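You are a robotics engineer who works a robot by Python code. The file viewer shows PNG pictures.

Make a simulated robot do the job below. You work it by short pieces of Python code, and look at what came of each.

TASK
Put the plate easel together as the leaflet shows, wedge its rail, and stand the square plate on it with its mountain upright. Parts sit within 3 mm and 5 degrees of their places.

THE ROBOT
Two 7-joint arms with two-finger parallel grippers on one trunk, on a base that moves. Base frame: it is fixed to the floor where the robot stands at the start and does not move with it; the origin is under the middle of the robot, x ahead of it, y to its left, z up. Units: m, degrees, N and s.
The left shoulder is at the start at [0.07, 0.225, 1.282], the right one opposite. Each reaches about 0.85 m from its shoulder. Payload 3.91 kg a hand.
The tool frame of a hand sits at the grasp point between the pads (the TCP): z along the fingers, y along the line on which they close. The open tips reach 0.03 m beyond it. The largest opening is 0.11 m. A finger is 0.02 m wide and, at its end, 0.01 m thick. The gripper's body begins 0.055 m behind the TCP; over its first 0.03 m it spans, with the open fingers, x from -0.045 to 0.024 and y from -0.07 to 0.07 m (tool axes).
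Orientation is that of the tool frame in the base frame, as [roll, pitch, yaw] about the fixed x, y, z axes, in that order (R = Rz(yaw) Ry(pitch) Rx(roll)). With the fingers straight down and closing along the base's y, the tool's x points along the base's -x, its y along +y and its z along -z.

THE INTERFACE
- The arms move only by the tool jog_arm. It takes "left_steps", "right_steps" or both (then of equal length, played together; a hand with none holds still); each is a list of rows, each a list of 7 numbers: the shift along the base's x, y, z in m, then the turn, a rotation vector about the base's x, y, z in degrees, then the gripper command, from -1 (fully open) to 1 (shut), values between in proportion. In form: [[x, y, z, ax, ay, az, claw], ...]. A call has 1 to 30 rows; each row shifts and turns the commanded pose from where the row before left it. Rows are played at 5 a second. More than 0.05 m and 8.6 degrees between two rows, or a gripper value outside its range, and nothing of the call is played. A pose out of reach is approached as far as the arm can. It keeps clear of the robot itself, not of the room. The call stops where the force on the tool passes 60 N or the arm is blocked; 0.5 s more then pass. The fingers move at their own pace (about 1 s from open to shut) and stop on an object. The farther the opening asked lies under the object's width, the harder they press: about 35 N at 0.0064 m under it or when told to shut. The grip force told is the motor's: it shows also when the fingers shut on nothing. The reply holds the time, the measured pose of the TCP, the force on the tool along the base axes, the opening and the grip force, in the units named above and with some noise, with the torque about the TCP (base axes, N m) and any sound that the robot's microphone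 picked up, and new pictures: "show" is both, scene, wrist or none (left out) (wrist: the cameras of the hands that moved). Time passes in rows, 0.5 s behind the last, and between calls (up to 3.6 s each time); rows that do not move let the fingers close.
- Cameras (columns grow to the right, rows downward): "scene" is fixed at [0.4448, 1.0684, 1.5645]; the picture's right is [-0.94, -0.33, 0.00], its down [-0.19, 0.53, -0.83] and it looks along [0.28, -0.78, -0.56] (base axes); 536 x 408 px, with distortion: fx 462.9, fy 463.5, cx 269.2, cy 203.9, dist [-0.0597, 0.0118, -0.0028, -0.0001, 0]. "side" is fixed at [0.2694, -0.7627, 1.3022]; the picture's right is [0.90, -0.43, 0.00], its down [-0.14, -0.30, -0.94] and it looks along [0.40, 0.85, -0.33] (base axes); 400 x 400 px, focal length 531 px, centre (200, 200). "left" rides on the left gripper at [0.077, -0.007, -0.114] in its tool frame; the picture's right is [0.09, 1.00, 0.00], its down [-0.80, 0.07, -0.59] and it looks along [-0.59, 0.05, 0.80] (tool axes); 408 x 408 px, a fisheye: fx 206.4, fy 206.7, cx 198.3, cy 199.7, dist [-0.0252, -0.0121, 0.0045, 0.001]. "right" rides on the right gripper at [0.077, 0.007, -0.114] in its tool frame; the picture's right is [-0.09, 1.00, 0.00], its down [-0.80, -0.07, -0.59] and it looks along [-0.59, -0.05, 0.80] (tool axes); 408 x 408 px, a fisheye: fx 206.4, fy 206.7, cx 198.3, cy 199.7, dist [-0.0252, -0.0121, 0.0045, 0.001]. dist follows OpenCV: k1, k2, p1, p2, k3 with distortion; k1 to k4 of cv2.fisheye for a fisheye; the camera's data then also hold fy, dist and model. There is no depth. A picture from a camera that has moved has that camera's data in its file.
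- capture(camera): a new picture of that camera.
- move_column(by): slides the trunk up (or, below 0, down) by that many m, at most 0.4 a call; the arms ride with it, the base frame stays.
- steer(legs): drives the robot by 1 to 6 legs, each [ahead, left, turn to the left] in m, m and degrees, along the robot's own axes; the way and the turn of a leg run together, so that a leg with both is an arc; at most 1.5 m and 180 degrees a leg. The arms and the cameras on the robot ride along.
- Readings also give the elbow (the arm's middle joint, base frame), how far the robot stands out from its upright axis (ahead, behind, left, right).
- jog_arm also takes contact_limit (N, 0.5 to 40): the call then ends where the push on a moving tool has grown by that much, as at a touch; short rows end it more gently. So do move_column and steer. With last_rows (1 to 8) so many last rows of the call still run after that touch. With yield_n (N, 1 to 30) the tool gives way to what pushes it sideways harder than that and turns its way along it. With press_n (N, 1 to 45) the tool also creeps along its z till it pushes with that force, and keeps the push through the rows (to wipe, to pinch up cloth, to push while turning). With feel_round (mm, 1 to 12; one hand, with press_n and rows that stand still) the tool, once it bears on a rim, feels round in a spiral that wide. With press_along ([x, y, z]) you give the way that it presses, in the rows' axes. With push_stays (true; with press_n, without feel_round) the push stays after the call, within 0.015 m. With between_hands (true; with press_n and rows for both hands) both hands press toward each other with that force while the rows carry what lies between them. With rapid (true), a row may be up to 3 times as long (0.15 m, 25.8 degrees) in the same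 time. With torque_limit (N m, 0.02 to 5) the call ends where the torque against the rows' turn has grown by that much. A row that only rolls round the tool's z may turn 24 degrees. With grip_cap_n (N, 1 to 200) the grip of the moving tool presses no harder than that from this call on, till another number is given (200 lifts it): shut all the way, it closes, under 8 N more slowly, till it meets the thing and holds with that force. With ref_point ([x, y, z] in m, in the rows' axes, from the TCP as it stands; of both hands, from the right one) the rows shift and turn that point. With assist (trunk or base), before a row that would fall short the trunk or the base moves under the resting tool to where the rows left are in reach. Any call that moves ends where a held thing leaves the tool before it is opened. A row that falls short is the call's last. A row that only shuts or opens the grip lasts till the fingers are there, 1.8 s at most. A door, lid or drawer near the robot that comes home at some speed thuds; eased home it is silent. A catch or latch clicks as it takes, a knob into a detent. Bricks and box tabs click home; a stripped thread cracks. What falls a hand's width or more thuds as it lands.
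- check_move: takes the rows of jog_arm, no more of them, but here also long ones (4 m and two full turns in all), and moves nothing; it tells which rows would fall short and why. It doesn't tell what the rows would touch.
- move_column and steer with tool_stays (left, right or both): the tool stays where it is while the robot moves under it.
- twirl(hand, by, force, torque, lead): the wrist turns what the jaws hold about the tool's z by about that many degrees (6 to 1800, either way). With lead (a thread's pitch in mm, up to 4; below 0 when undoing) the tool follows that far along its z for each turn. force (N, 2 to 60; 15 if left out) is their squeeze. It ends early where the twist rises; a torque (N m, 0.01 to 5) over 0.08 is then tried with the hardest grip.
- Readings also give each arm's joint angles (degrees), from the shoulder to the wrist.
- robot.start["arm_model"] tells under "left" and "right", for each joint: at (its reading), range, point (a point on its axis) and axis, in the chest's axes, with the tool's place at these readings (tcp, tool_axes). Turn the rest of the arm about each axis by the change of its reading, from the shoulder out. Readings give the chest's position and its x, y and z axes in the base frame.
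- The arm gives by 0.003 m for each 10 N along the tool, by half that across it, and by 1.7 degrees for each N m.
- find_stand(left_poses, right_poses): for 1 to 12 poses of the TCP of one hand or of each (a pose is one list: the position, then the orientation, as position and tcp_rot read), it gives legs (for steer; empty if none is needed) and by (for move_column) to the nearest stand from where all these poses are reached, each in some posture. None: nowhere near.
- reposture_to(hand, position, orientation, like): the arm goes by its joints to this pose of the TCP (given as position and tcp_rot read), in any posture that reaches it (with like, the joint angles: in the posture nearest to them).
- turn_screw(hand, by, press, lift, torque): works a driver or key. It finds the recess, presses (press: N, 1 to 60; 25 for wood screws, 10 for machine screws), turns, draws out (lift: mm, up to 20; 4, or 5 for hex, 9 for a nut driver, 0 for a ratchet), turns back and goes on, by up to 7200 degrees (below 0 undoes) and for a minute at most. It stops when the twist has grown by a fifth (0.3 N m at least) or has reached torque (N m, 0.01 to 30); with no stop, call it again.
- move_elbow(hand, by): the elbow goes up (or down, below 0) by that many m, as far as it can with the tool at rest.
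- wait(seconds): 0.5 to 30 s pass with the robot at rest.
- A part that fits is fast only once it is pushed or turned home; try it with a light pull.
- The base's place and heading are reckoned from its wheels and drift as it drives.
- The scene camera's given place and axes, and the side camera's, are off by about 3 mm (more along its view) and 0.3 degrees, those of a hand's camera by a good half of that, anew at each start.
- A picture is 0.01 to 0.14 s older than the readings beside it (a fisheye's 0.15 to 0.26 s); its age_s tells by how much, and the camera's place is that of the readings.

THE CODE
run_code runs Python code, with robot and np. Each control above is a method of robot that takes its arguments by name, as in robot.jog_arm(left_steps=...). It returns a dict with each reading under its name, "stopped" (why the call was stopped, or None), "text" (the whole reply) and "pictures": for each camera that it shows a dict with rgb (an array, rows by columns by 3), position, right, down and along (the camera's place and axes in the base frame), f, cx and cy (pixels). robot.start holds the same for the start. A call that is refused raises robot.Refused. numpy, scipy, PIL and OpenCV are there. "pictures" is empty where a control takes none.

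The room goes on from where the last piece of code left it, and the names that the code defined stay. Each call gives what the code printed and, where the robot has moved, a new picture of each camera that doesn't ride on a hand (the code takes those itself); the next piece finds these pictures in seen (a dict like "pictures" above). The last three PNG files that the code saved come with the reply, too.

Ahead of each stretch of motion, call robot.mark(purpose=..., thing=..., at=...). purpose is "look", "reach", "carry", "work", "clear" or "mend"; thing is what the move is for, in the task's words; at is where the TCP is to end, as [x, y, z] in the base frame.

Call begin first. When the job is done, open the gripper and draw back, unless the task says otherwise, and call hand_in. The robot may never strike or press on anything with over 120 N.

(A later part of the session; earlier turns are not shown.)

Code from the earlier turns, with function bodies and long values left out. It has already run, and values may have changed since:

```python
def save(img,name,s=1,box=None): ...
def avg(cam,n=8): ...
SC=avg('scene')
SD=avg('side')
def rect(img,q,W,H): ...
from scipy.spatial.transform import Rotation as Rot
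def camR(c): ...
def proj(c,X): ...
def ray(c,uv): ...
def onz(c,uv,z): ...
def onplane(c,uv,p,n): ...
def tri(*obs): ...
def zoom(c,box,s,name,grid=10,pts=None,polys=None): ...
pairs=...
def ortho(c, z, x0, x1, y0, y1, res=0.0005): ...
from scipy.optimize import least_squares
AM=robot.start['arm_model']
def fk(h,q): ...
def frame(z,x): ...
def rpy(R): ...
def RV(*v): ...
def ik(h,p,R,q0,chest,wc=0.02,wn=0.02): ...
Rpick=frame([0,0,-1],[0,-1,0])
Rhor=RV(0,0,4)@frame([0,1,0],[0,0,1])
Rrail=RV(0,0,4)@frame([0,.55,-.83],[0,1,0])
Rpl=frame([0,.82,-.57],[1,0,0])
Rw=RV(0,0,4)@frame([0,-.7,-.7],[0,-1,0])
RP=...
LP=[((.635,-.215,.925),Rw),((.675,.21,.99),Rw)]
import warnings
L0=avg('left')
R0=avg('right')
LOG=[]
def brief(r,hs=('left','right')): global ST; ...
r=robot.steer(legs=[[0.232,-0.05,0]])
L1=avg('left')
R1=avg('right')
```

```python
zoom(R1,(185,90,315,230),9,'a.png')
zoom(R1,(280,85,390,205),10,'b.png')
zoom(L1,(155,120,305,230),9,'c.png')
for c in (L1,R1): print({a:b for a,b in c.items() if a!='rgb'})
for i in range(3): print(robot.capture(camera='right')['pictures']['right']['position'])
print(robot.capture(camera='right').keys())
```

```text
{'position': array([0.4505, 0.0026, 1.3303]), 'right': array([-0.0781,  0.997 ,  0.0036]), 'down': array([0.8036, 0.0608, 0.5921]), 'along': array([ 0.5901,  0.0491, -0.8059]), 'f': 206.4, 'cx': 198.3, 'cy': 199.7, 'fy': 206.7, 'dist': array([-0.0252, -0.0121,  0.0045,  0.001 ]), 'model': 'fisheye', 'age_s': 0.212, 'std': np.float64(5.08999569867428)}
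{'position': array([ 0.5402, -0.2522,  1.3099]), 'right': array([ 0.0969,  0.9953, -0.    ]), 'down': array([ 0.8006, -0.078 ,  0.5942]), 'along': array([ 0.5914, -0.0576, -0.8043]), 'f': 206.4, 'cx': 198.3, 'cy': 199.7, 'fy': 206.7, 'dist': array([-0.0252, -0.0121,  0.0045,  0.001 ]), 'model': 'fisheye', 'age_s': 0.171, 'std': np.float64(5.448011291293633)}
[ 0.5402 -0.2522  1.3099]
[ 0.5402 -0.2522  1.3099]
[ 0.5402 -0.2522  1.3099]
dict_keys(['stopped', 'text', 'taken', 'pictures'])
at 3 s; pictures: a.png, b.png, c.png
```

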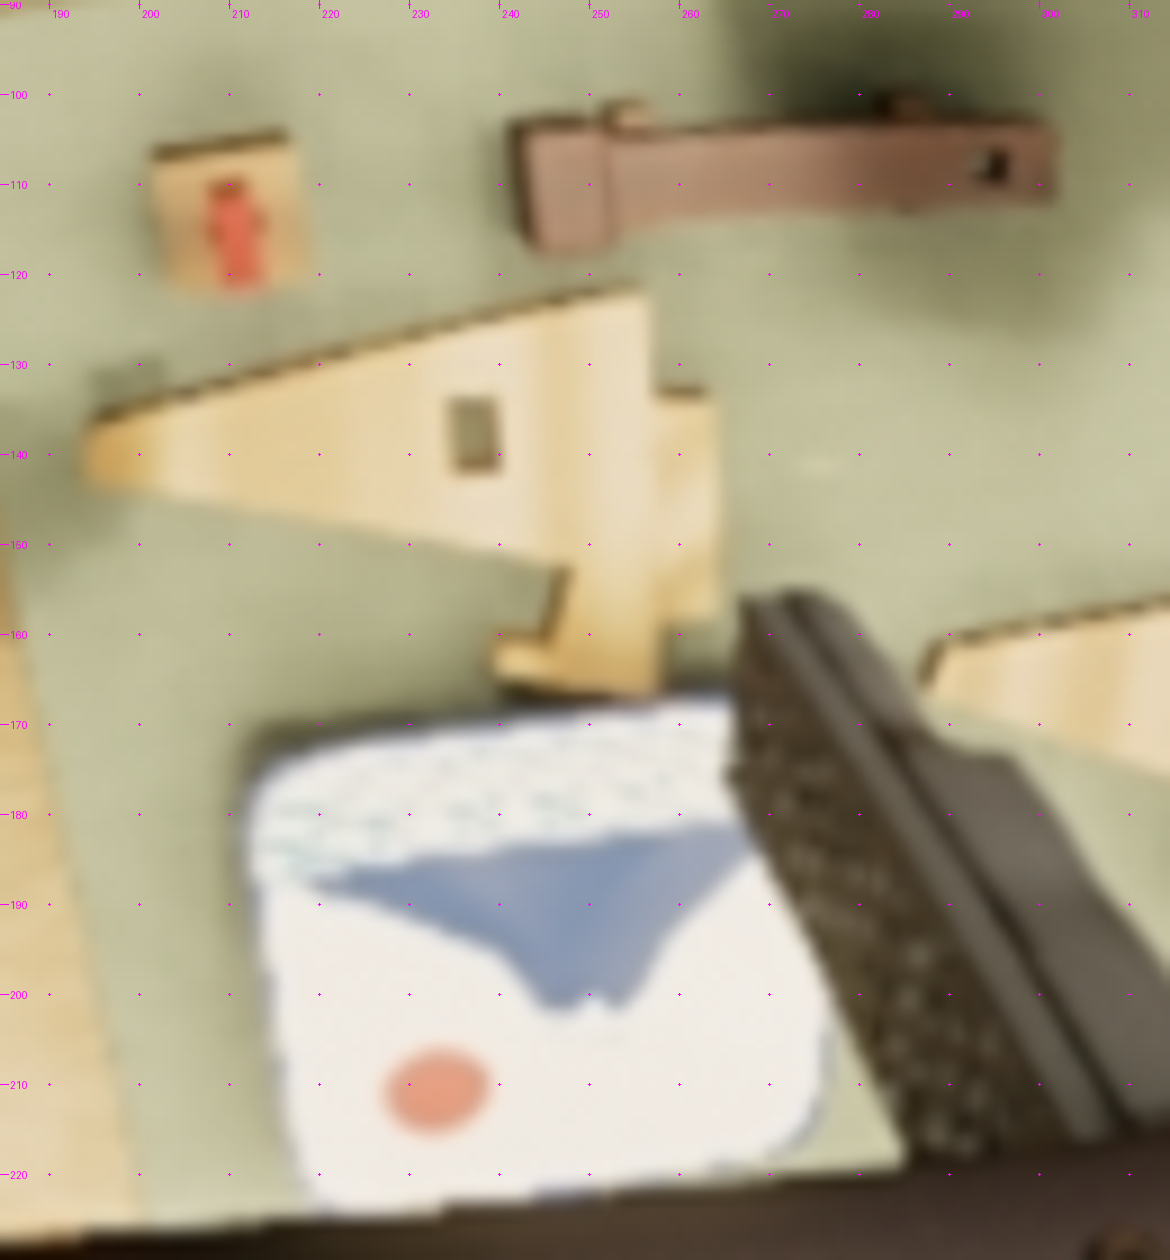

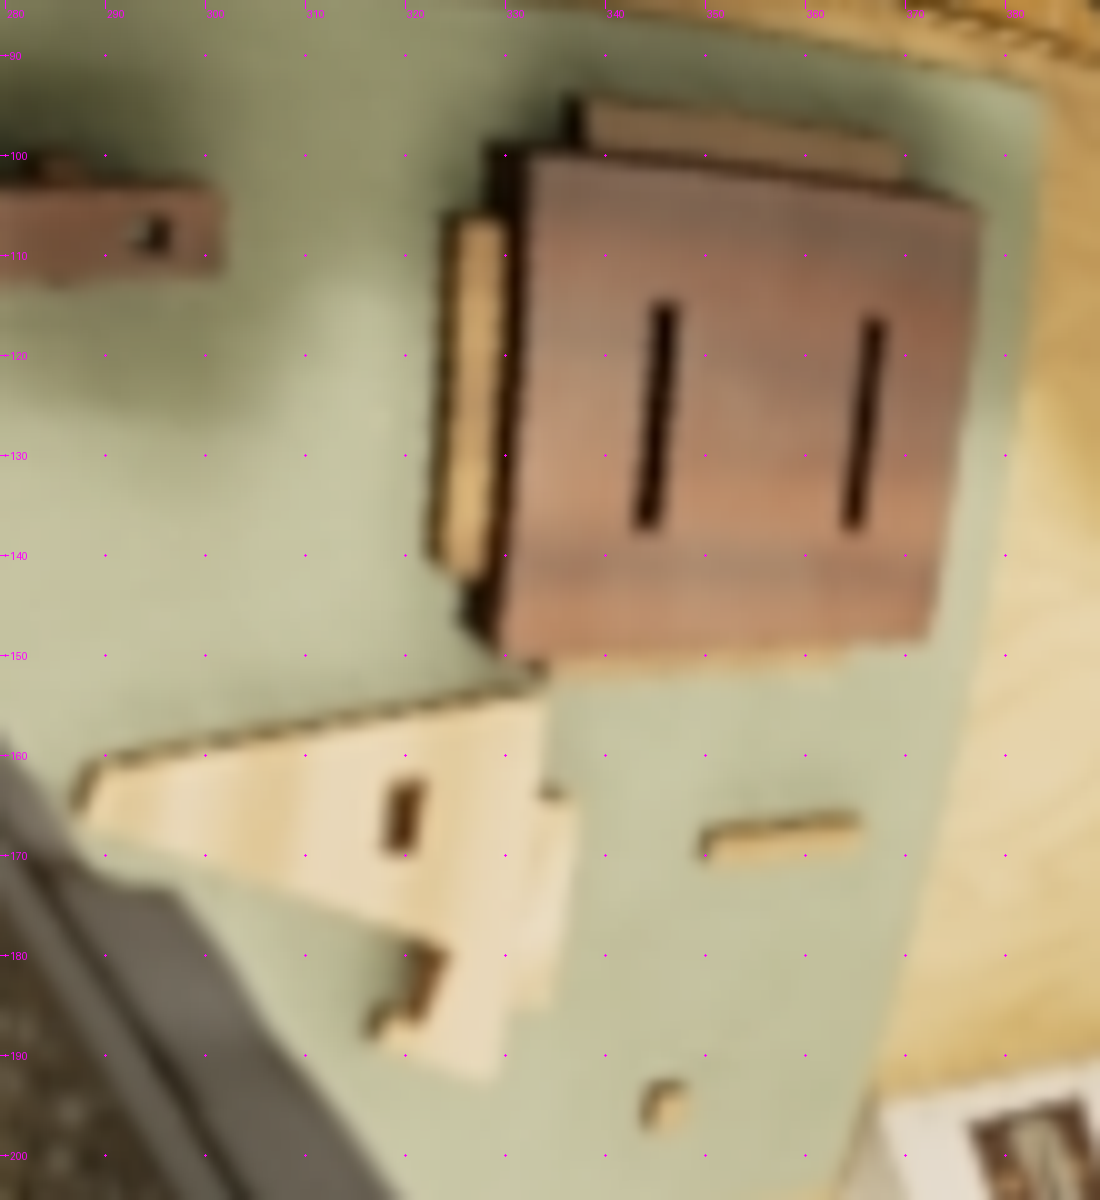

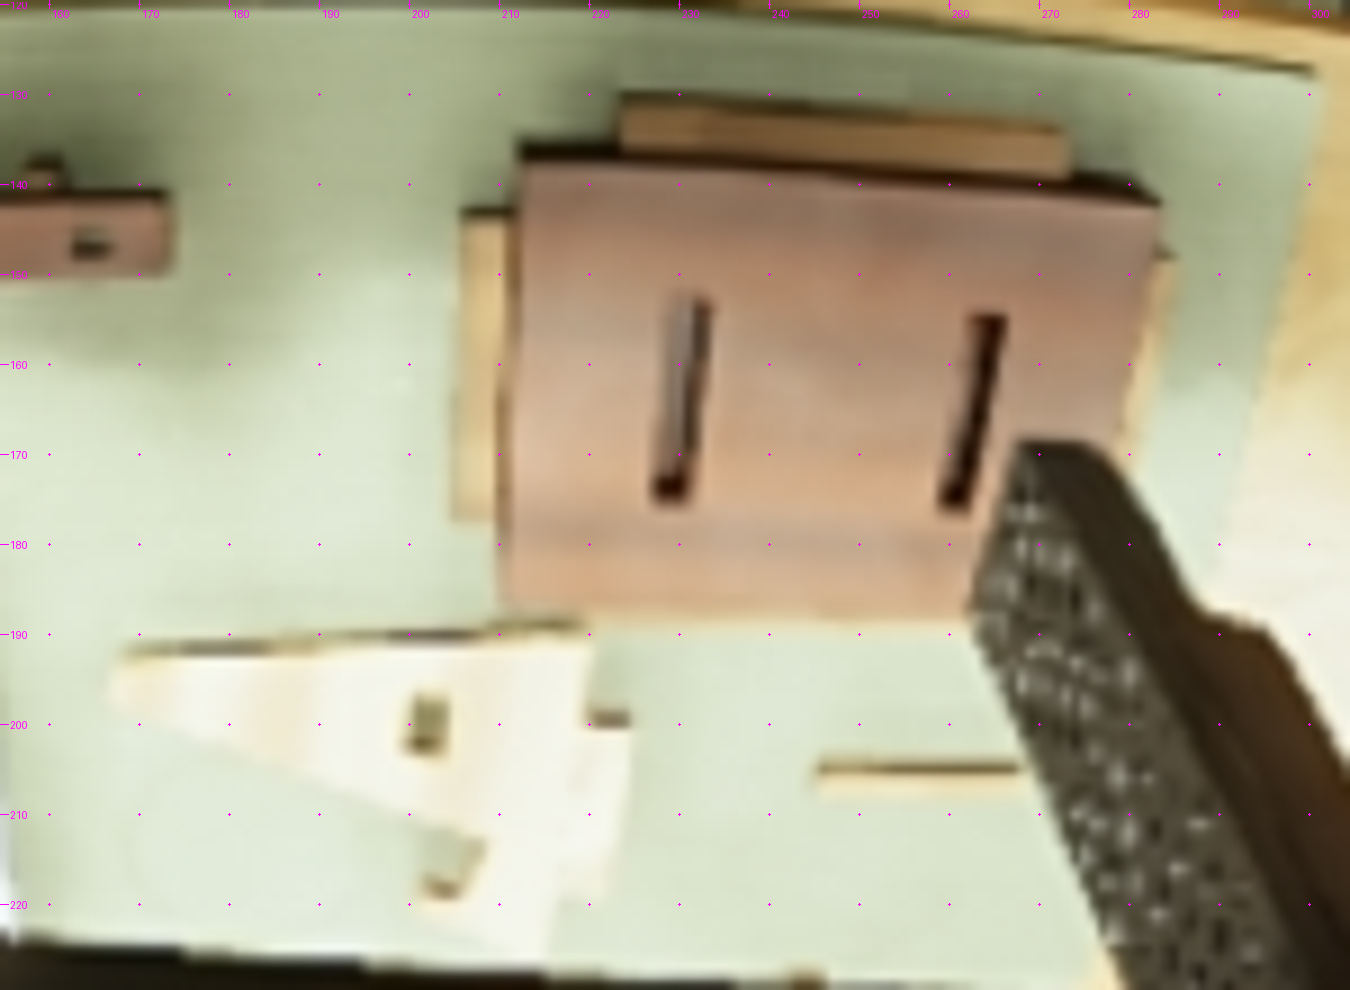

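```python
OBS={k:{'SC':a,'SD':b} for k,(a,b) in pairs.items() if k not in('blk2','railtip-','railtip+','mount-y')}
OBS['blk2']={'SC':(224.2,210.8),'SD':(267.3,211.6)}
def add(cam,d):
    for k,v in d.items(): OBS.setdefault(k,{})[cam]=v
add('R1',{'b-x-y':(332.8,99.9),'b-x+y':(377.7,105.3),'b+x+y':(372.3,148.4),'b+x-y':(329.2,150.7),'s1-x':(346.1,114.4),'s1+x':(344,137.6),'s2-x':(367.1,116.1),'s2+x':(364.7,137.6),
 'c1hole':(319.8,166.2),'c1heel':(334.4,153.8),'c1toe':(329,193),'c1tab+':(334.4,185),'c1tab-':(337.2,164.5),'c1tipb':(289.6,161.5),'c1tip':(288,166.7),
 'c2hole':(237.3,138),'c2heel':(256.7,121.8),'c2tab-':(264.1,133.7),'c2tab+':(264.7,158.4),'c2tip':(194,143.4),'c2tipb':(193.5,137),
 'railhole':(294.3,107.9),'wedgetop':(211,116.3),'sun':(233.1,210.7),'blk2':(346.5,195.5)})
add('L1',{'b-x-y':(212.6,137.6),'b-x+y':(283.8,142.5),'b+x-y':(210.3,187.6),'s1-x':(231.4,152.6),'s1+x':(229,175.6),'s2-x':(264.4,154.4),'s2+x':(260.3,176.6),
 'c1hole':(202,200.1),'c1heel':(220.6,189.4),'c1tab-':(224.6,200.3),'c1tab+':(221.7,219.8),'c1tipb':(168,192.7),'c1tip':(166.7,197.9),'railhole':(164.6,146.3)})
add('R1',{'mat-x+y':(384,93.5)}); add('L1',{'mat-x+y':(301.5,128)}); add('SC',{'mat-x+y':(346,263)}); add('SD',{'mat-x+y':(111,227.5)})
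CAM={'SC':SC,'SD':SD,'R1':R1,'L1':L1}
def adj(c,d):
    c=dict(c); M=camR(c); c['position']=np.array(c['position'])+M.T@d[:3]
    M=Rot.from_rotvec(d[3:]).as_matrix()@M; c['right'],c['down'],c['along']=M; return c
GR=lambda n: n[:2] if n[0]=='S' else n[0]
CORR={g:np.zeros(6) for g in ('SC','SD','R','L')}
def bundle(verbose=True):
    global PT
    keys=[k for k in OBS if len(OBS[k])>1]; gs=list(CORR)
    X0=np.array([tri(*[(adj(CAM[c],CORR[GR(c)]),uv) for c,uv in OBS[k].items()])[0] for k in keys])
    sig={'SC':[.012]*3+[.012]*3,'SD':[.012]*3+[.012]*3,'R':[.0015]*3+[.004]*3,'L':[.0015]*3+[.004]*3}
    idx={c:[i for i,k in enumerate(keys) if c in OBS[k]] for c in CAM}
    uv={c:np.array([OBS[keys[i]][c] for i in idx[c]]) for c in CAM}
    def f(x):
        X=x[24:].reshape(-1,3); out=[]
        for c in CAM:
            if not idx[c]: continue
            g=gs.index(GR(c)); out.append(((proj(adj(CAM[c],x[6*g:6*g+6]),X[idx[c]])-uv[c])/0.3).ravel())
        for g,n in enumerate(gs): out.append(x[6*g:6*g+6]/sig[n])
        return np.concatenate(out)
    s=least_squares(f,np.r_[np.concatenate([CORR[g] for g in gs]),X0.ravel()],x_scale=1e-3,loss='soft_l1')
    for g,n in enumerate(gs): CORR[n]=s.x[6*g:6*g+6]
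    PT=dict(zip(keys,s.x[24:].reshape(-1,3)))
    print('rms',np.sqrt(np.mean(s.fun**2))*.3); print(CORR)
    if verbose:
        for k in keys: print(k,PT[k])
bundle()
C=lambda n: adj(CAM[n],CORR[GR(n)])
zc=np.mean([PT[k][2] for k in PT if k.startswith('c2')]); print(zc)
for n,uv in dict(seatin=(247.9,152.5),seatout=(245.7,161.5),lipin=(239.5,160.8),lipout=(239.3,165.2),toe=(257.9,167.2),tabr=(257.5,133.9),tabf=(258,159)).items(): print(n,onz(C('R1'),uv,zc))
for uv in [(240,169),(255,167.3),(211.5,185),(214.5,210),(277,205)]: print('plate',onz(C('R1'),uv,zc+.028))
for uv in [(242.5,103.5),(243.5,117.8),(253,117.3),(251.5,103)]: print('head',onz(C('R1'),uv,zc+.022))
for uv in [(201.3,107.8),(216.5,105.3),(219,120.5),(203.5,122.5)]: print('wblock',onz(C('R1'),uv,zc+.014))
```

```text
rms 0.23774015005335547
{'SC': array([ 0.0004, -0.0046, -0.0016, -0.002 ,  0.0019, -0.0038]), 'SD': array([ 0.0035, -0.0001, -0.0007,  0.0028,  0.0031, -0.0025]), 'R': array([ 0.0003,  0.0001,  0.0008,  0.0004,  0.0024, -0.0025]), 'L': array([-0.0002, -0.0002, -0.0008, -0.0002, -0.0001,  0.0018])}
b+x-y [0.7254 0.0553 0.8981]
b-x-y [0.596  0.0468 0.8981]
b-x+y [0.5853 0.2149 0.898 ]
b+x+y [0.7135 0.2244 0.8989]
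s1+x [0.6886 0.0971 0.8987]
s1-x [0.6271 0.0934 0.899 ]
s2+x [0.6829 0.1769 0.8993]
s2-x [0.6218 0.173  0.8992]
c1hole [0.7737 0.0396 0.8896]
c1heel [0.7411 0.0849 0.8841]
c1toe [0.8518 0.0844 0.9022]
c1tab+ [0.8297 0.1003 0.8996]
c1tab- [0.7709 0.1008 0.8881]
c1tip [ 0.7725 -0.0559  0.8885]
c1tipb [ 0.7595 -0.0519  0.8862]
c2hole [ 0.6955 -0.1824  0.8847]
c2heel [ 0.6606 -0.1391  0.8842]
c2tab- [ 0.6888 -0.1209  0.8836]
c2tab+ [ 0.7498 -0.1171  0.8837]
c2tip [ 0.7002 -0.2778  0.8843]
c2tipb [ 0.6851 -0.2754  0.8855]
railhole [ 0.623  -0.0581  0.902 ]
wedgetop [ 0.6349 -0.2372  0.9177]
sun [ 0.8857 -0.1969  0.902 ]
blk1 [0.8949 0.0407 0.8821]
blk2 [0.8845 0.1817 0.8827]
mat-x+y [0.5468 0.2674 0.8728]
0.8843215135393852
seatin [ 0.7323 -0.1584  0.8843]
seatout [ 0.755  -0.1633  0.8843]
lipin [ 0.7522 -0.1781  0.8843]
lipout [ 0.7636 -0.1786  0.8843]
toe [ 0.7721 -0.133   0.8843]
tabr [ 0.6881 -0.1365  0.8843]
tabf [ 0.7503 -0.1337  0.8843]
plate [ 0.7585 -0.1818  0.9123]
plate [ 0.7566 -0.1476  0.9123]
plate [ 0.7944 -0.2474  0.9123]
plate [ 0.8685 -0.2446  0.9123]
plate [ 0.8699 -0.0814  0.9123]
head [ 0.6143 -0.173   0.9063]
head [ 0.6444 -0.172   0.9063]
head [ 0.6439 -0.1522  0.9063]
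head [ 0.6136 -0.1547  0.9063]
wblock [ 0.6198 -0.2541  0.8983]
wblock [ 0.617  -0.2238  0.8983]
wblock [ 0.6496 -0.221   0.8983]
wblock [ 0.6513 -0.2527  0.8983]
at 3 s; pictures: none, as the robot has not moved
```

```python
def chest(): return np.array(ST['chest position'])
Rg1=frame([0,0,-1],[-0.042,-1,0]); pre=np.array([0.695,-0.215,0.975])
q0=np.array(ST['right_joint angles']); q1,e1,e2=ik('right',pre,Rg1,np.array([85,40,-105,99,-65,0,62]),chest(),wn=0.002); print(q1,e1,e2)
for s in np.linspace(0,1,9):
    p,R_,pts=fk('right',q0+(q1-q0)*s); print(p+chest(),R_[:,2],pts[3]+chest())
def pose(h): return np.array(ST[h+'_position']),Rot.from_euler('xyz',ST[h+'_tcp_rot'],degrees=True).as_matrix()
def row(a,b,g): return list(map(float,np.r_[b[0]-a[0],Rot.from_matrix(b[1]@a[1].T).as_rotvec(degrees=True),g]))
a=pose('right')
print(robot.check_move(right_steps=[row(a,(pre,Rg1),-.2)]))
```

```text
[ 107.0809   34.9143 -121.3449  102.8136  -66.2705    9.1781   68.3316] 3.5471415908126e-06 0.002918568378466732
[ 0.6149 -0.2563  1.1997] [ 0.0052  0.0013 -1.    ] [ 0.3913 -0.4572  1.5024]
[ 0.6342 -0.3485  1.2104] [ 0.1345  0.1318 -0.9821] [ 0.3275 -0.5104  1.4677]
[ 0.6362 -0.4031  1.1835] [ 0.2207  0.2852 -0.9327] [ 0.2902 -0.5495  1.4063]
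[ 0.6434 -0.4034  1.1322] [ 0.2432  0.4439 -0.8625] [ 0.2894 -0.5713  1.3355]
[ 0.6585 -0.3529  1.0805] [ 0.1887  0.5722 -0.7981] [ 0.3244 -0.5745  1.2752]
[ 0.6693 -0.2753  1.0416] [ 0.0718  0.6223 -0.7795] [ 0.3846 -0.5596  1.2423]
[ 0.6687 -0.2064  1.0116] [-0.0504  0.5496 -0.8339] [ 0.4529 -0.5287  1.2457]
[ 0.6694 -0.1802  0.9847] [-0.0937  0.3347 -0.9377] [ 0.5106 -0.4853  1.2844]
[ 0.695 -0.215  0.975] [ 0.  0. -1.] [ 0.5428 -0.4329  1.3491]
{'stopped': None, 'text': 'right hand would fall short: row 1 (row 1: joint 1, 2 at its end (1 is at the shoulder); short by 0.013 m and 4.0 degrees; another posture of the arm reaches the last pose; with assist the robot looks for a place from which the rows are in reach)', 'right hand would fall short': 'row 1 (row 1: joint 1, 2 at its end (1 is at the shoulder); short by 0.013 m and 4.0 degrees; another posture of the arm reaches the last pose; with assist the robot looks for a place from which the rows are in reach)', 'pictures': {}}
at 3 s; pictures: scene, side
```

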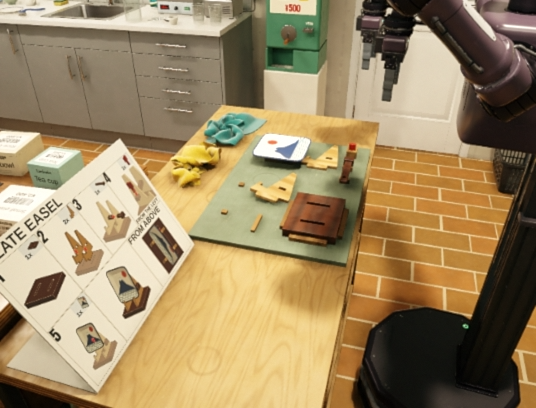

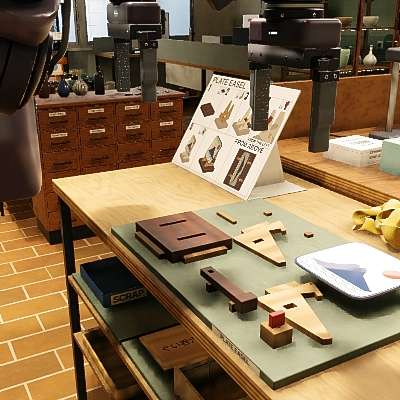

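```python
pre=np.array([0.695,-0.215,0.99])
robot.mark(purpose='reach',thing='first easel side piece',at=[0.695,-0.215,0.907])
r=robot.reposture_to(hand='right',position=list(pre),orientation=list(rpy(Rg1)),like=[100,37,-116,103,-68,6,65]); brief(r)
CMD={'right':(pre.copy(),Rg1.copy()),'left':pose('left')}
R2=avg('right'); CAM['R2']=R2; print({a:b for a,b in R2.items() if a!='rgb'})
save(R2['rgb'],'r.png',3)
```

```text
t 8.2 stopped: None chest [ 0.2305 -0.052   1.2813]
  left [0.5262 0.009  1.2155] [179.9  -0.1 179.5] F [ 0.  -0.3 -0.1] T [0.01 0.03 0.01] gap 0.1103 0.1 q [ 134.9   30.   -89.2  128.   -82.9   44.8 -168.8]
  right [ 0.6955 -0.2155  0.9885] [179.9   0.  -92.3] F [1.  0.  0.1] T [-0.01  0.    0.01] gap 0.1098 0.0 q [ 104.6   36.8 -114.   103.1  -72.5    7.9   66.9]
{'position': array([ 0.6868, -0.2913,  1.1028]), 'right': array([-0.9919,  0.1271,  0.0029]), 'down': array([0.1038, 0.796 , 0.5962]), 'along': array([ 0.0734,  0.5917, -0.8029]), 'f': 206.4, 'cx': 198.3, 'cy': 199.7, 'fy': 206.7, 'dist': array([-0.0252, -0.0121,  0.0045,  0.001 ]), 'model': 'fisheye', 'age_s': 0.183, 'std': np.float64(4.03336676117912)}
at 8 s; pictures: scene, side, r.png
```

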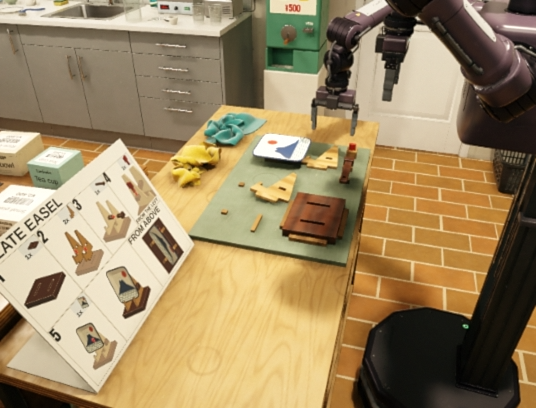

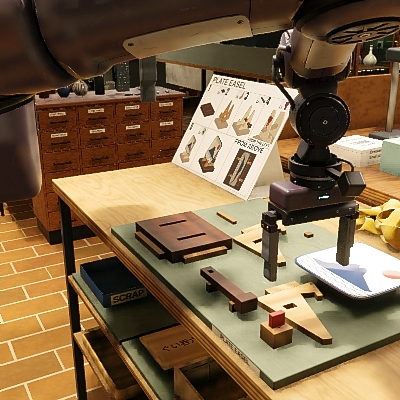

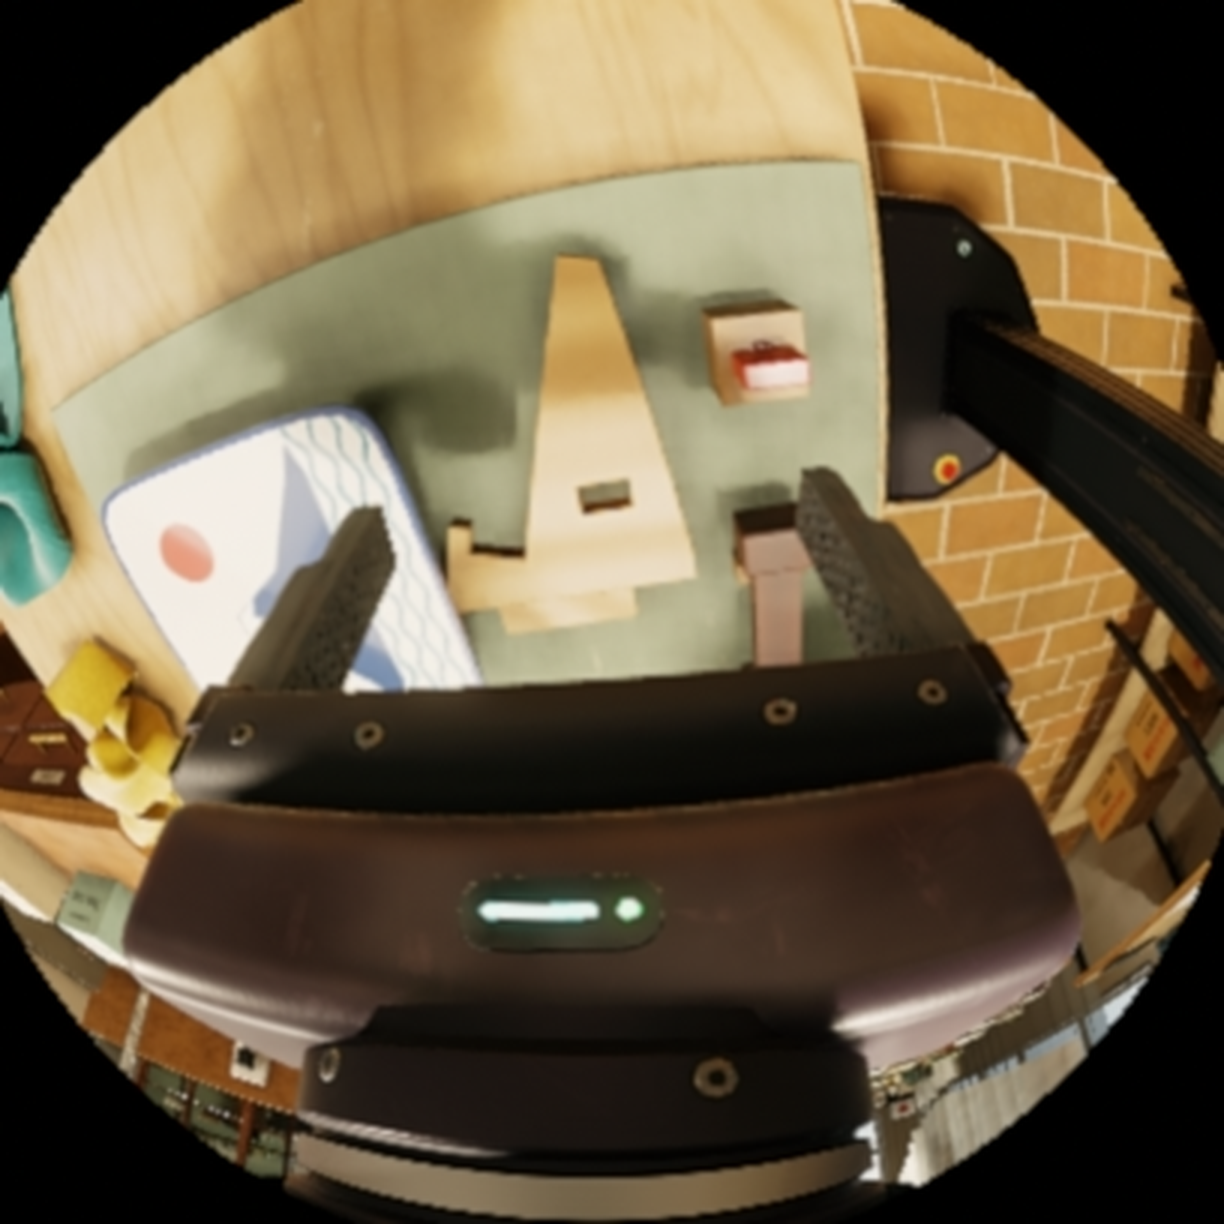

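```python
zoom(R2,(135,75,280,220),9,'a.png')
zoom(R2,(25,120,170,235),9,'b.png')
SD2=avg('side'); SC2=avg('scene'); CAM['SD2']=SD2; CAM['SC2']=SC2
def camtool(c,h):
    # tool pose from a hand camera's reported pose
    M=camR(c); return M
p,R_=pose('right')
def fingers(p,R_,gap):
    return [[p+R_@np.array([x,s*(gap/2+t),0.03]) for x,t in ((-.01,0),(.01,0),(.01,.01),(-.01,.01))] for s in (1,-1)]
zoom(C('SD2'),(250,60,390,290),6,'c.png',polys=fingers(p,R_,.11))
print(proj(C('R2'),np.array(fingers(p,R_,.11))))
```

```text
[[[266.1732 174.4189]
  [267.9506 152.4374]
  [279.5853 152.1408]
  [277.2305 173.8461]]

 [[135.7327 184.5233]
  [129.8657 163.7491]
  [118.8858 165.2668]
  [125.1916 185.6083]]]
at 8 s; pictures: a.png, b.png, c.png
```

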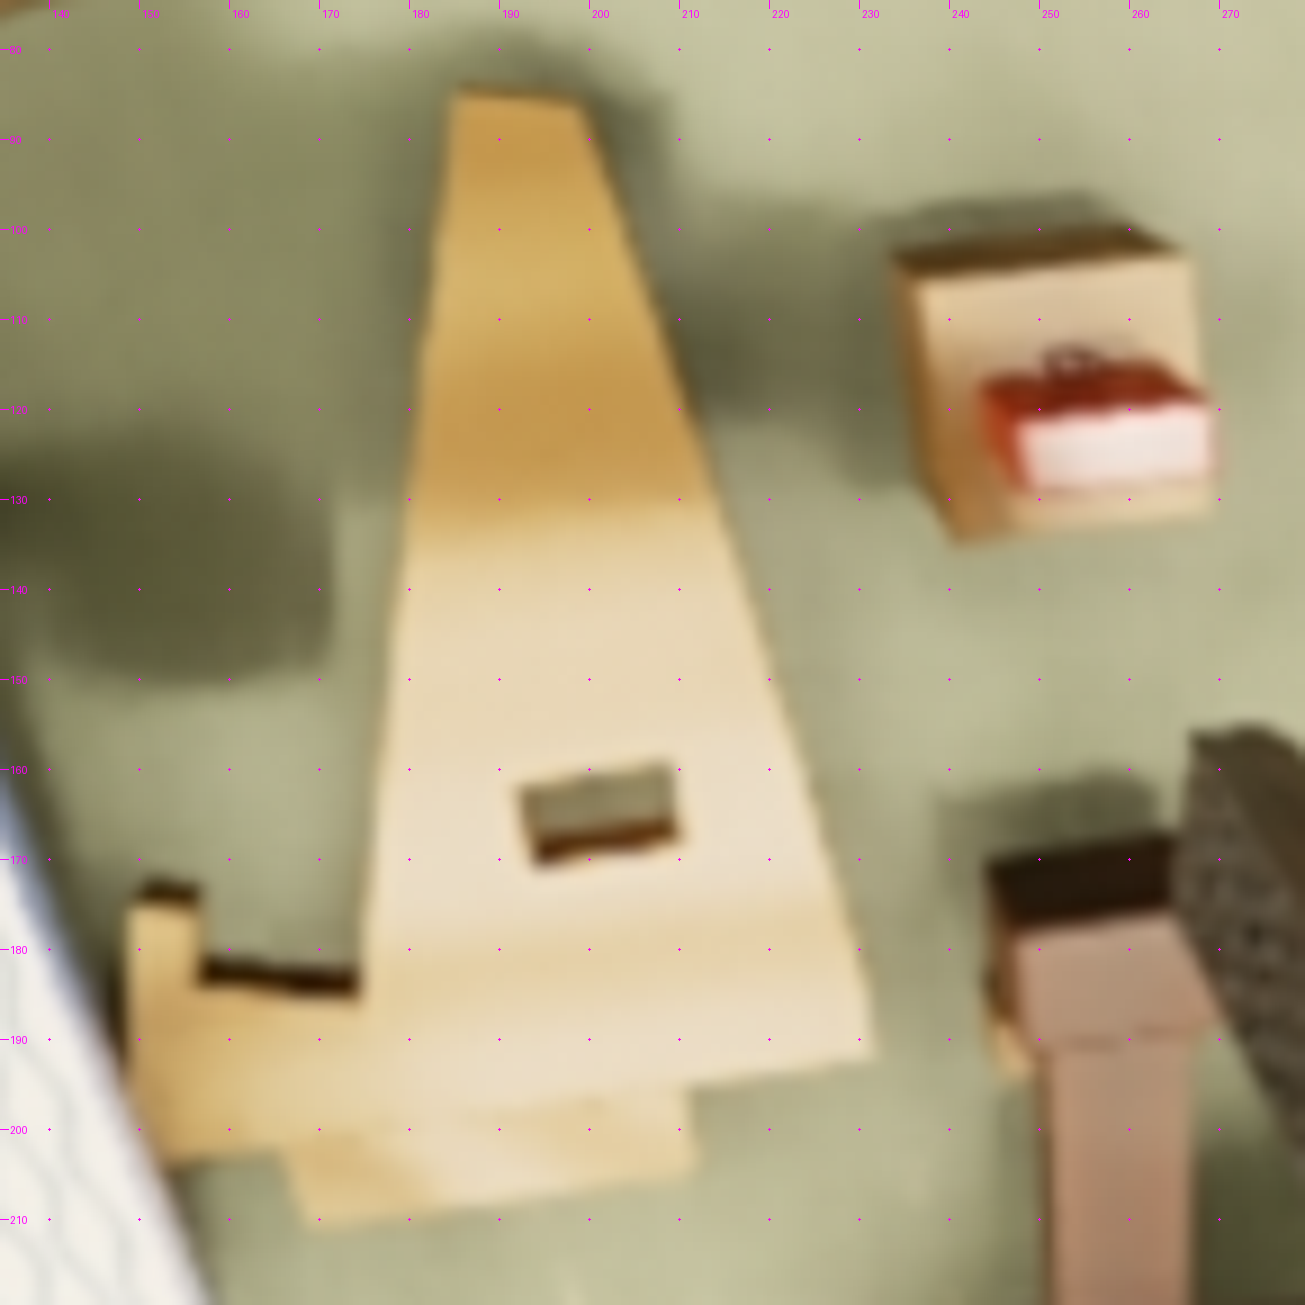

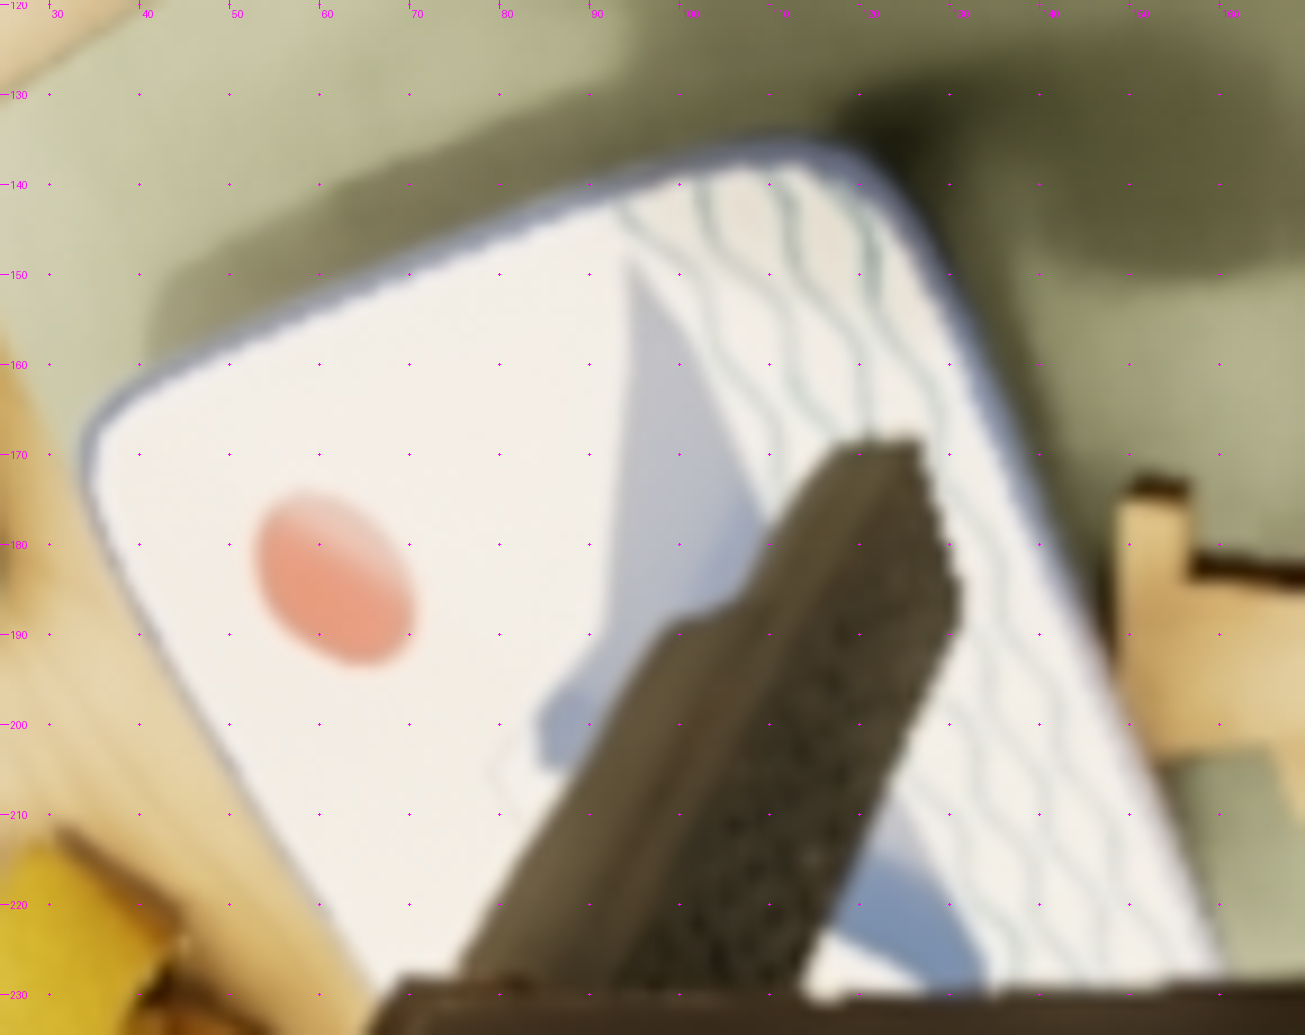

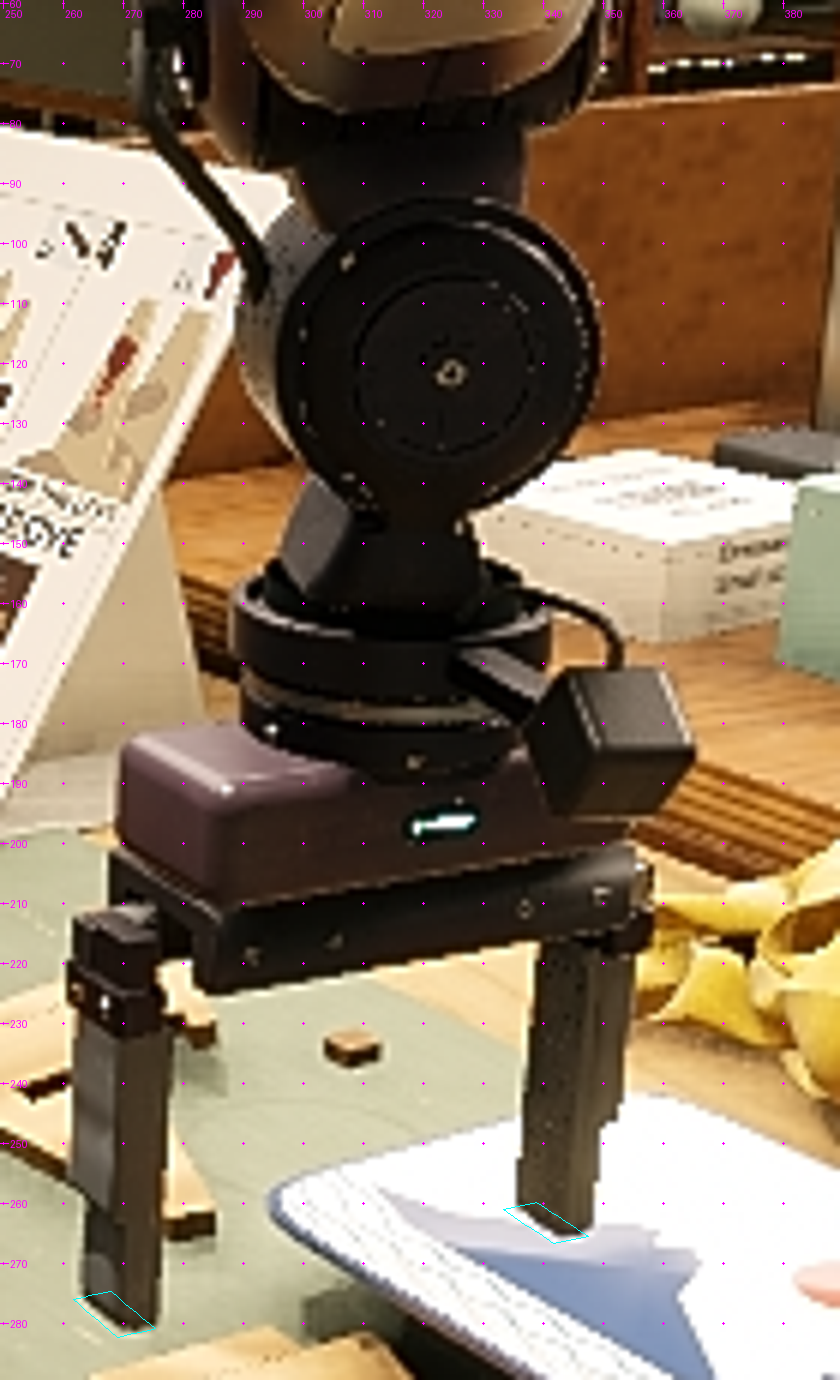

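```python
add('R2',{'c2hole':(201.3,165.1),'c2heel':(231.8,192.1),'c2tab-':(212,205.2),'c2tab+':(168.8,211.3),'c2tip':(185,85.0),'c2tipb':(199.2,86.2),'sun':(61.6,183.8),'wedgetop':(258.7,124.4),
 'c2seatin':(174.5,185.7),'c2seatout':(156.7,184.3),'c2lipin':(156.8,175),'c2lipout':(148.8,175),'c2tabr':(210.7,195.3),'c2tabf':(165.8,202.3),
 'wb+-':(236.3,106.2),'wb--':(267,103),'head+-':(247.5,178),'mat-x-y':(286,54),'mat+x-y':(17,136)})
add('R1',{'c2seatin':(247.9,152.5),'c2seatout':(245.7,161.5),'c2lipin':(239.5,160.8),'c2lipout':(239.3,165.2),'c2tabr':(257.5,133.9),'c2tabf':(258,159),'wb+-':(203.5,122.5),'wb--':(201.3,107.8),'head+-':(243.7,117.8),'mat-x-y':(173.5,93)})
add('SD',{'wb+-':(292.7,328.3),'wb--':(274.3,334),'head+-':(257,297.2),'c2seatin':(300.3,292.8),'c2lipout':(322.7,294.7),'mat-x-y':(273,382)})
# fingertip pad corners: (camera, TCP pose, gap, sx, sy, pixel)
def toolof(c,h):
    M=camR(c); Rm,tm=MOUNT[h]; Rt=M.T@Rm; return np.array(c['position'])-Rt@tm,Rt
def mount(h,items):
    Rs=[];ts=[]
    for c,r in items:
        Rt=Rot.from_euler('xyz',r[h+'_tcp_rot'],degrees=True).as_matrix(); Rs.append(camR(c)@Rt); ts.append(Rt.T@(np.array(c['position'])-r[h+'_position']))
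    return Rot.from_matrix(Rs).mean().as_matrix(),np.mean(ts,0),np.array(ts),Rot.from_matrix(Rs).as_rotvec(degrees=True)
MI={'right':[(R0,robot.start),(R1,LOG[0]),(R2,LOG[1])],'left':[(L0,robot.start),(L1,LOG[0]),(avg('left',1),LOG[1])]}
MOUNT={}
for h in MI:
    m=mount(h,MI[h]); print(m); MOUNT[h]=(m[0],np.array([.077,.007 if h=='right' else -.007,-.114]))
TIPS=[('R2','R2','right',.11,1,1,(266.8,155.7)),('R2','R2','right',.11,-1,1,(264.8,176.3)),('R2','R2','right',.11,1,-1,(126.8,168)),('R2','R2','right',.11,-1,-1,(131.7,188)),
 ('L1','L1','left',.11,1,1,(267.5,168.3)),('L1','L1','left',.11,-1,1,(262.3,187.7)),('L1','L1','left',.11,1,-1,(128,157.2)),('L1','L1','left',.11,-1,-1,(130,177.5)),
 ('SD2','R2','right',.11,1,1,(275.8,280.3)),('SD2','R2','right',.11,-1,-1,(335.3,260.3))]
def bundle(verbose=True):
    global PT,TIPG,VC
    keys=[k for k in OBS if len(OBS[k])>1]; gs=list(CORR)
    X0=np.array([tri(*[(adj(CAM[c],CORR[GR(c)]),uv) for c,uv in OBS[k].items()])[0] for k in keys])
    sig={'SC':[.012]*3+[.012]*3,'SD':[.012]*3+[.012]*3,'R':[.0015]*3+[.004]*3,'L':[.0015]*3+[.004]*3}
    idx={c:[i for i,k in enumerate(keys) if c in OBS[k]] for c in CAM}
    uv={c:np.array([OBS[keys[i]][c] for i in idx[c]]) for c in CAM}
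    def f(x):
        X=x[26:].reshape(-1,3); out=[]; cc={}
        for c in CAM:
            g=gs.index(GR(c)); cc[c]=adj(CAM[c],x[6*g:6*g+6])
            if idx[c]: out.append(((proj(cc[c],X[idx[c]])-uv[c])/0.3).ravel())
        for c,ct,h,gap,sx,sy,px in TIPS:
            p,Rt=toolof(CAM[ct],h); out.append((proj(cc[c],p+Rt@[sx*x[24],sy*gap/2,x[25]])-px)/.4)
        for g,n in enumerate(gs): out.append(x[6*g:6*g+6]/sig[n])
        return np.concatenate(out)
    s=least_squares(f,np.r_[np.concatenate([CORR[g] for g in gs]),.01,.03,X0.ravel()],x_scale=1e-3,loss='soft_l1')
    for g,n in enumerate(gs): CORR[n]=s.x[6*g:6*g+6]
    PT=dict(zip(keys,s.x[26:].reshape(-1,3))); TIPG=s.x[24:26]
    print('rms',np.sqrt(np.mean(s.fun**2))*.3,'tip',TIPG,s.fun[-24-2*len(TIPS):-24]*.4); print(CORR)
    if verbose:
        for k in keys: print(k,PT[k])
bundle()
```

```text
(array([[-0.0879,  0.9961,  0.0007],
       [-0.8008, -0.0703, -0.5948],
       [-0.5925, -0.0528,  0.8039]]), array([ 0.0768,  0.0081, -0.1144]), array([[ 0.0779,  0.009 , -0.1151],
       [ 0.0763,  0.0093, -0.1137],
       [ 0.0761,  0.0059, -0.1143]]), array([[ 27.4154,  30.0971, -91.512 ],
       [ 27.5926,  30.2898, -91.4654],
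       [ 27.7693,  30.1952, -91.4494]]))
(array([[ 0.087 ,  0.9962, -0.0007],
       [-0.8013,  0.0695, -0.5943],
       [-0.592 ,  0.0523,  0.8043]]), array([ 0.0764, -0.0068, -0.1149]), array([[ 0.0767, -0.0079, -0.1154],
       [ 0.0763, -0.0062, -0.1147],
       [ 0.0761, -0.0064, -0.1148]]), array([[ 29.4979,  26.899 , -81.8901],
       [ 29.4445,  27.0067, -81.9011],
       [ 29.4506,  26.9221, -81.942 ]]))
rms 0.24921415938003658 tip [0.0092 0.0267] [-0.7296  0.535  -0.3498  0.4444 -0.2866 -0.1273  0.4947 -0.9247  0.0896  0.0075 -0.2598 -0.1881  0.1776  0.0383 -0.0302  0.1084  0.45   -0.5646 -0.4402
 -0.1194]
{'SC': array([ 0.0004, -0.0117,  0.0002,  0.0027,  0.0015, -0.0018]), 'SD': array([ 0.003 , -0.0035,  0.0023,  0.0039,  0.003 , -0.0055]), 'R': array([ 0.0017,  0.0005,  0.0005, -0.0001,  0.001 , -0.003 ]), 'L': array([ 0.0003, -0.    ,  0.0001,  0.0008, -0.0016,  0.0016])}
b+x-y [0.7249 0.0563 0.9003]
b-x-y [0.5959 0.0476 0.9007]
b-x+y [0.5851 0.2147 0.9009]
b+x+y [0.7129 0.2243 0.9014]
s1+x [0.6882 0.0978 0.9011]
s1-x [0.6269 0.094  0.9016]
s2+x [0.6824 0.1772 0.9019]
s2-x [0.6216 0.1731 0.902 ]
c1hole [0.773  0.0407 0.8916]
c1heel [0.7405 0.0858 0.8863]
c1toe [0.851  0.0853 0.904 ]
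c1tab+ [0.8289 0.1011 0.9015]
c1tab- [0.7702 0.1016 0.8902]
c1tip [ 0.7719 -0.0543  0.8903]
c1tipb [ 0.7589 -0.0504  0.8881]
c2hole [ 0.6951 -0.1805  0.8866]
c2heel [ 0.6609 -0.1372  0.8861]
c2tab- [ 0.6883 -0.1192  0.8858]
c2tab+ [ 0.7485 -0.116   0.8858]
c2tip [ 0.6998 -0.2753  0.8861]
c2tipb [ 0.6857 -0.272   0.8865]
railhole [ 0.6228 -0.0566  0.9043]
wedgetop [ 0.635  -0.2344  0.9194]
sun [ 0.8842 -0.1944  0.903 ]
blk1 [0.8939 0.0417 0.8837]
blk2 [0.8835 0.1822 0.8846]
mat-x+y [0.5468 0.2669 0.876 ]
c2seatin [ 0.7316 -0.157   0.8875]
c2seatout [ 0.754  -0.1617  0.8864]
c2lipin [ 0.7494 -0.1771  0.8904]
c2lipout [ 0.7602 -0.1769  0.8873]
c2tabr [ 0.6885 -0.1342  0.8841]
c2tabf [ 0.7488 -0.1323  0.8863]
wb+- [ 0.6521 -0.2494  0.8992]
wb-- [ 0.6205 -0.2517  0.9008]
head+- [ 0.6446 -0.1692  0.9076]
mat-x-y [ 0.5853 -0.3063  0.8745]
at 8 s; pictures: none, as the robot has not moved
```

```python
from scipy.interpolate import PchipInterpolator, CubicSpline
from scipy.spatial.transform import Slerp
GRIP={'left':-1.,'right':-1.}
def claw(w): return float(np.clip(1-2*w/0.11,-1,1))
def plan(h,wps,v=0.035,w=7.0,n=None,smooth=0.12):
    P_=[CMD[h]]+[(np.array(p,float),R) for p,R in wps]
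    d=[max(np.linalg.norm(b[0]-a[0])/v,np.degrees(Rot.from_matrix(b[1]@a[1].T).magnitude())/w,1e-3) for a,b in zip(P_[:-1],P_[1:])]
    s=np.r_[0,np.cumsum(d)]; T=s[-1]
    if n is None: n=int(np.ceil(T+1.2))
    wt=np.ones(n)
    if n>=3: wt[0]=wt[-1]=.5
    if n>=6: wt[1]=wt[-2]=.9
    u=np.cumsum(wt)/wt.sum()*T; u[-1]=T
    pos=PchipInterpolator(s,np.array([p for p,_ in P_]))(u)
    rot=Slerp(s,Rot.from_matrix([R for _,R in P_]))(np.clip(u,0,T)).as_matrix()
    return list(zip(pos,rot))
def torows(h,poses,g=None):
    a=CMD[h]; rows=[]
    for i,b in enumerate(poses):
        gi=GRIP[h] if g is None else (g[i] if hasattr(g,'__len__') else g)
        rows.append(row(a,b,gi)); a=b
    return rows
def play(paths,g=None,check=False,**kw):
    g=g or {}; n=max(len(p) for p in paths.values())
    paths={h:p+[p[-1]]*(n-len(p)) for h,p in paths.items()}
    rows={h:torows(h,p,g.get(h)) for h,p in paths.items()}
    if check:
        print(robot.check_move(**{h+'_steps':r_[:30] for h,r_ in rows.items()})['text']); return
    r=robot.jog_arm(**{h+'_steps':r_ for h,r_ in rows.items()},**kw); brief(r,list(paths))
    for h in paths:
        GRIP[h]=rows[h][-1][6]
        if r['stopped']: CMD[h]=(pose(h)[0],paths[h][-1][1] if np.allclose(paths[h][-1][1],CMD[h][1]) else pose(h)[1])
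        else: CMD[h]=paths[h][-1]; print('  off',(pose(h)[0]-CMD[h][0])*1000,Rot.from_matrix(pose(h)[1]@CMD[h][1].T).as_rotvec(degrees=True))
    return r
def go(h,wps,g=None,v=0.035,w=7.0,n=None,**kw): return play({h:plan(h,wps,v,w,n)},{h:g},**kw)
def hold(h,g=None,n=1,**kw): return play({h:[CMD[h]]*n},{h:g},**kw)
def campose(h):
    return toolof(robot.capture(camera=h)['pictures'][h],h)
robot.mark(purpose='reach',thing='first easel side piece',at=[0.6956,-0.215,0.906])
go('right',[((0.6956,-0.215,0.914),Rg1)],g=claw(.062),v=0.02)
print(campose('right')[0])
R3=avg('right'); CAM['R3']=R3
r=go('right',[((0.6956,-0.215,0.901),Rg1)],v=0.0015,contact_limit=3); print(r['text'])
print(campose('right')[0])
R4=avg('right'); CAM['R4']=R4; save(R4['rgb'],'r.png',3)
```

```text
t 9.8 stopped: None chest [ 0.2306 -0.052   1.2813]
  right [ 0.6952 -0.214   0.9149] [179.7  -0.4 -92.4] F [-0.7  0.4  0.4] T [ 0.   -0.02  0.01] gap 0.0624 0.0 q [  95.7   34.1 -117.    98.   -66.1    1.3   64.8]
  + right joints allow a turn about the tool's z of [110.0, -250.0]
  off [-0.4  1.   0.9] [-0.3871  0.3165  0.004 ]
[ 0.6955 -0.2144  0.9131]
t 12.1 stopped: stopped in row 9 (right hand): the force on the tool changed by as much as was asked; the commanded pose now lies on the row's line, as far along as the tool got chest [ 0.2302 -0.0509  1.2834]
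  right [ 0.696  -0.2132  0.906 ] [179.7  -0.4 -92.4] F [-0.2  0.3 -0.8] T [0.01 0.   0.01] gap 0.0624 0.1 q [  94.9   33.2 -118.3   96.9  -64.3    0.9   64.6]
  + right joints allow a turn about the tool's z of [110.0, -250.0]
  + stopped in row 9 (right hand) the force on the tool changed by as much as was asked; the commanded pose now lies on the row's line, as far along as the tool got
t: 12.1
left_position: [0.5271, 0.0096, 1.2169]
left_tcp_rot: [179.9, -0.2, 179.5]
left_contact_force: [0.2, 0.0, -0.8]
left_torque: [0.01, -0.01, 0.01]
left_finger_gap: 0.1103
left_finger_force: 0.1
left_joint angles: [134.7, 30.0, -89.3, 128.2, -82.7, 44.5, -168.6]
left_elbow: [0.4888, 0.3068, 1.4734]
right_position: [0.696, -0.2132, 0.906]
right_tcp_rot: [179.7, -0.4, -92.4]
right_contact_force: [-0.2, 0.3, -0.8]
right_torque: [0.01, 0.0, 0.01]
right_finger_gap: 0.0624
right_finger_force: 0.1
right_joint angles: [94.9, 33.2, -118.3, 96.9, -64.3, 0.9, 64.6]
right_elbow: [0.5519, -0.4253, 1.2942]
right joints allow a turn about the tool's z of: [110.0, -250.0]
trunk travel left (down, up): [-0.779, 0.161]
robot x, y, heading: [0.2218, -0.0513, -0.3]
stands out: [0.529, 0.265, 0.418, 0.453]
chest position: [0.2302, -0.0509, 1.2834]
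chest axes: [[1.0, -0.0089, -0.0039], [0.0089, 1.0, 0.0003], [0.0039, -0.0003, 1.0]]
stopped in row 9 (right hand): the force on the tool changed by as much as was asked; the commanded pose now lies on the row's line, as far along as the tool got
[ 0.6959 -0.2137  0.9061]
at 12 s; pictures: scene, side, r.png
```

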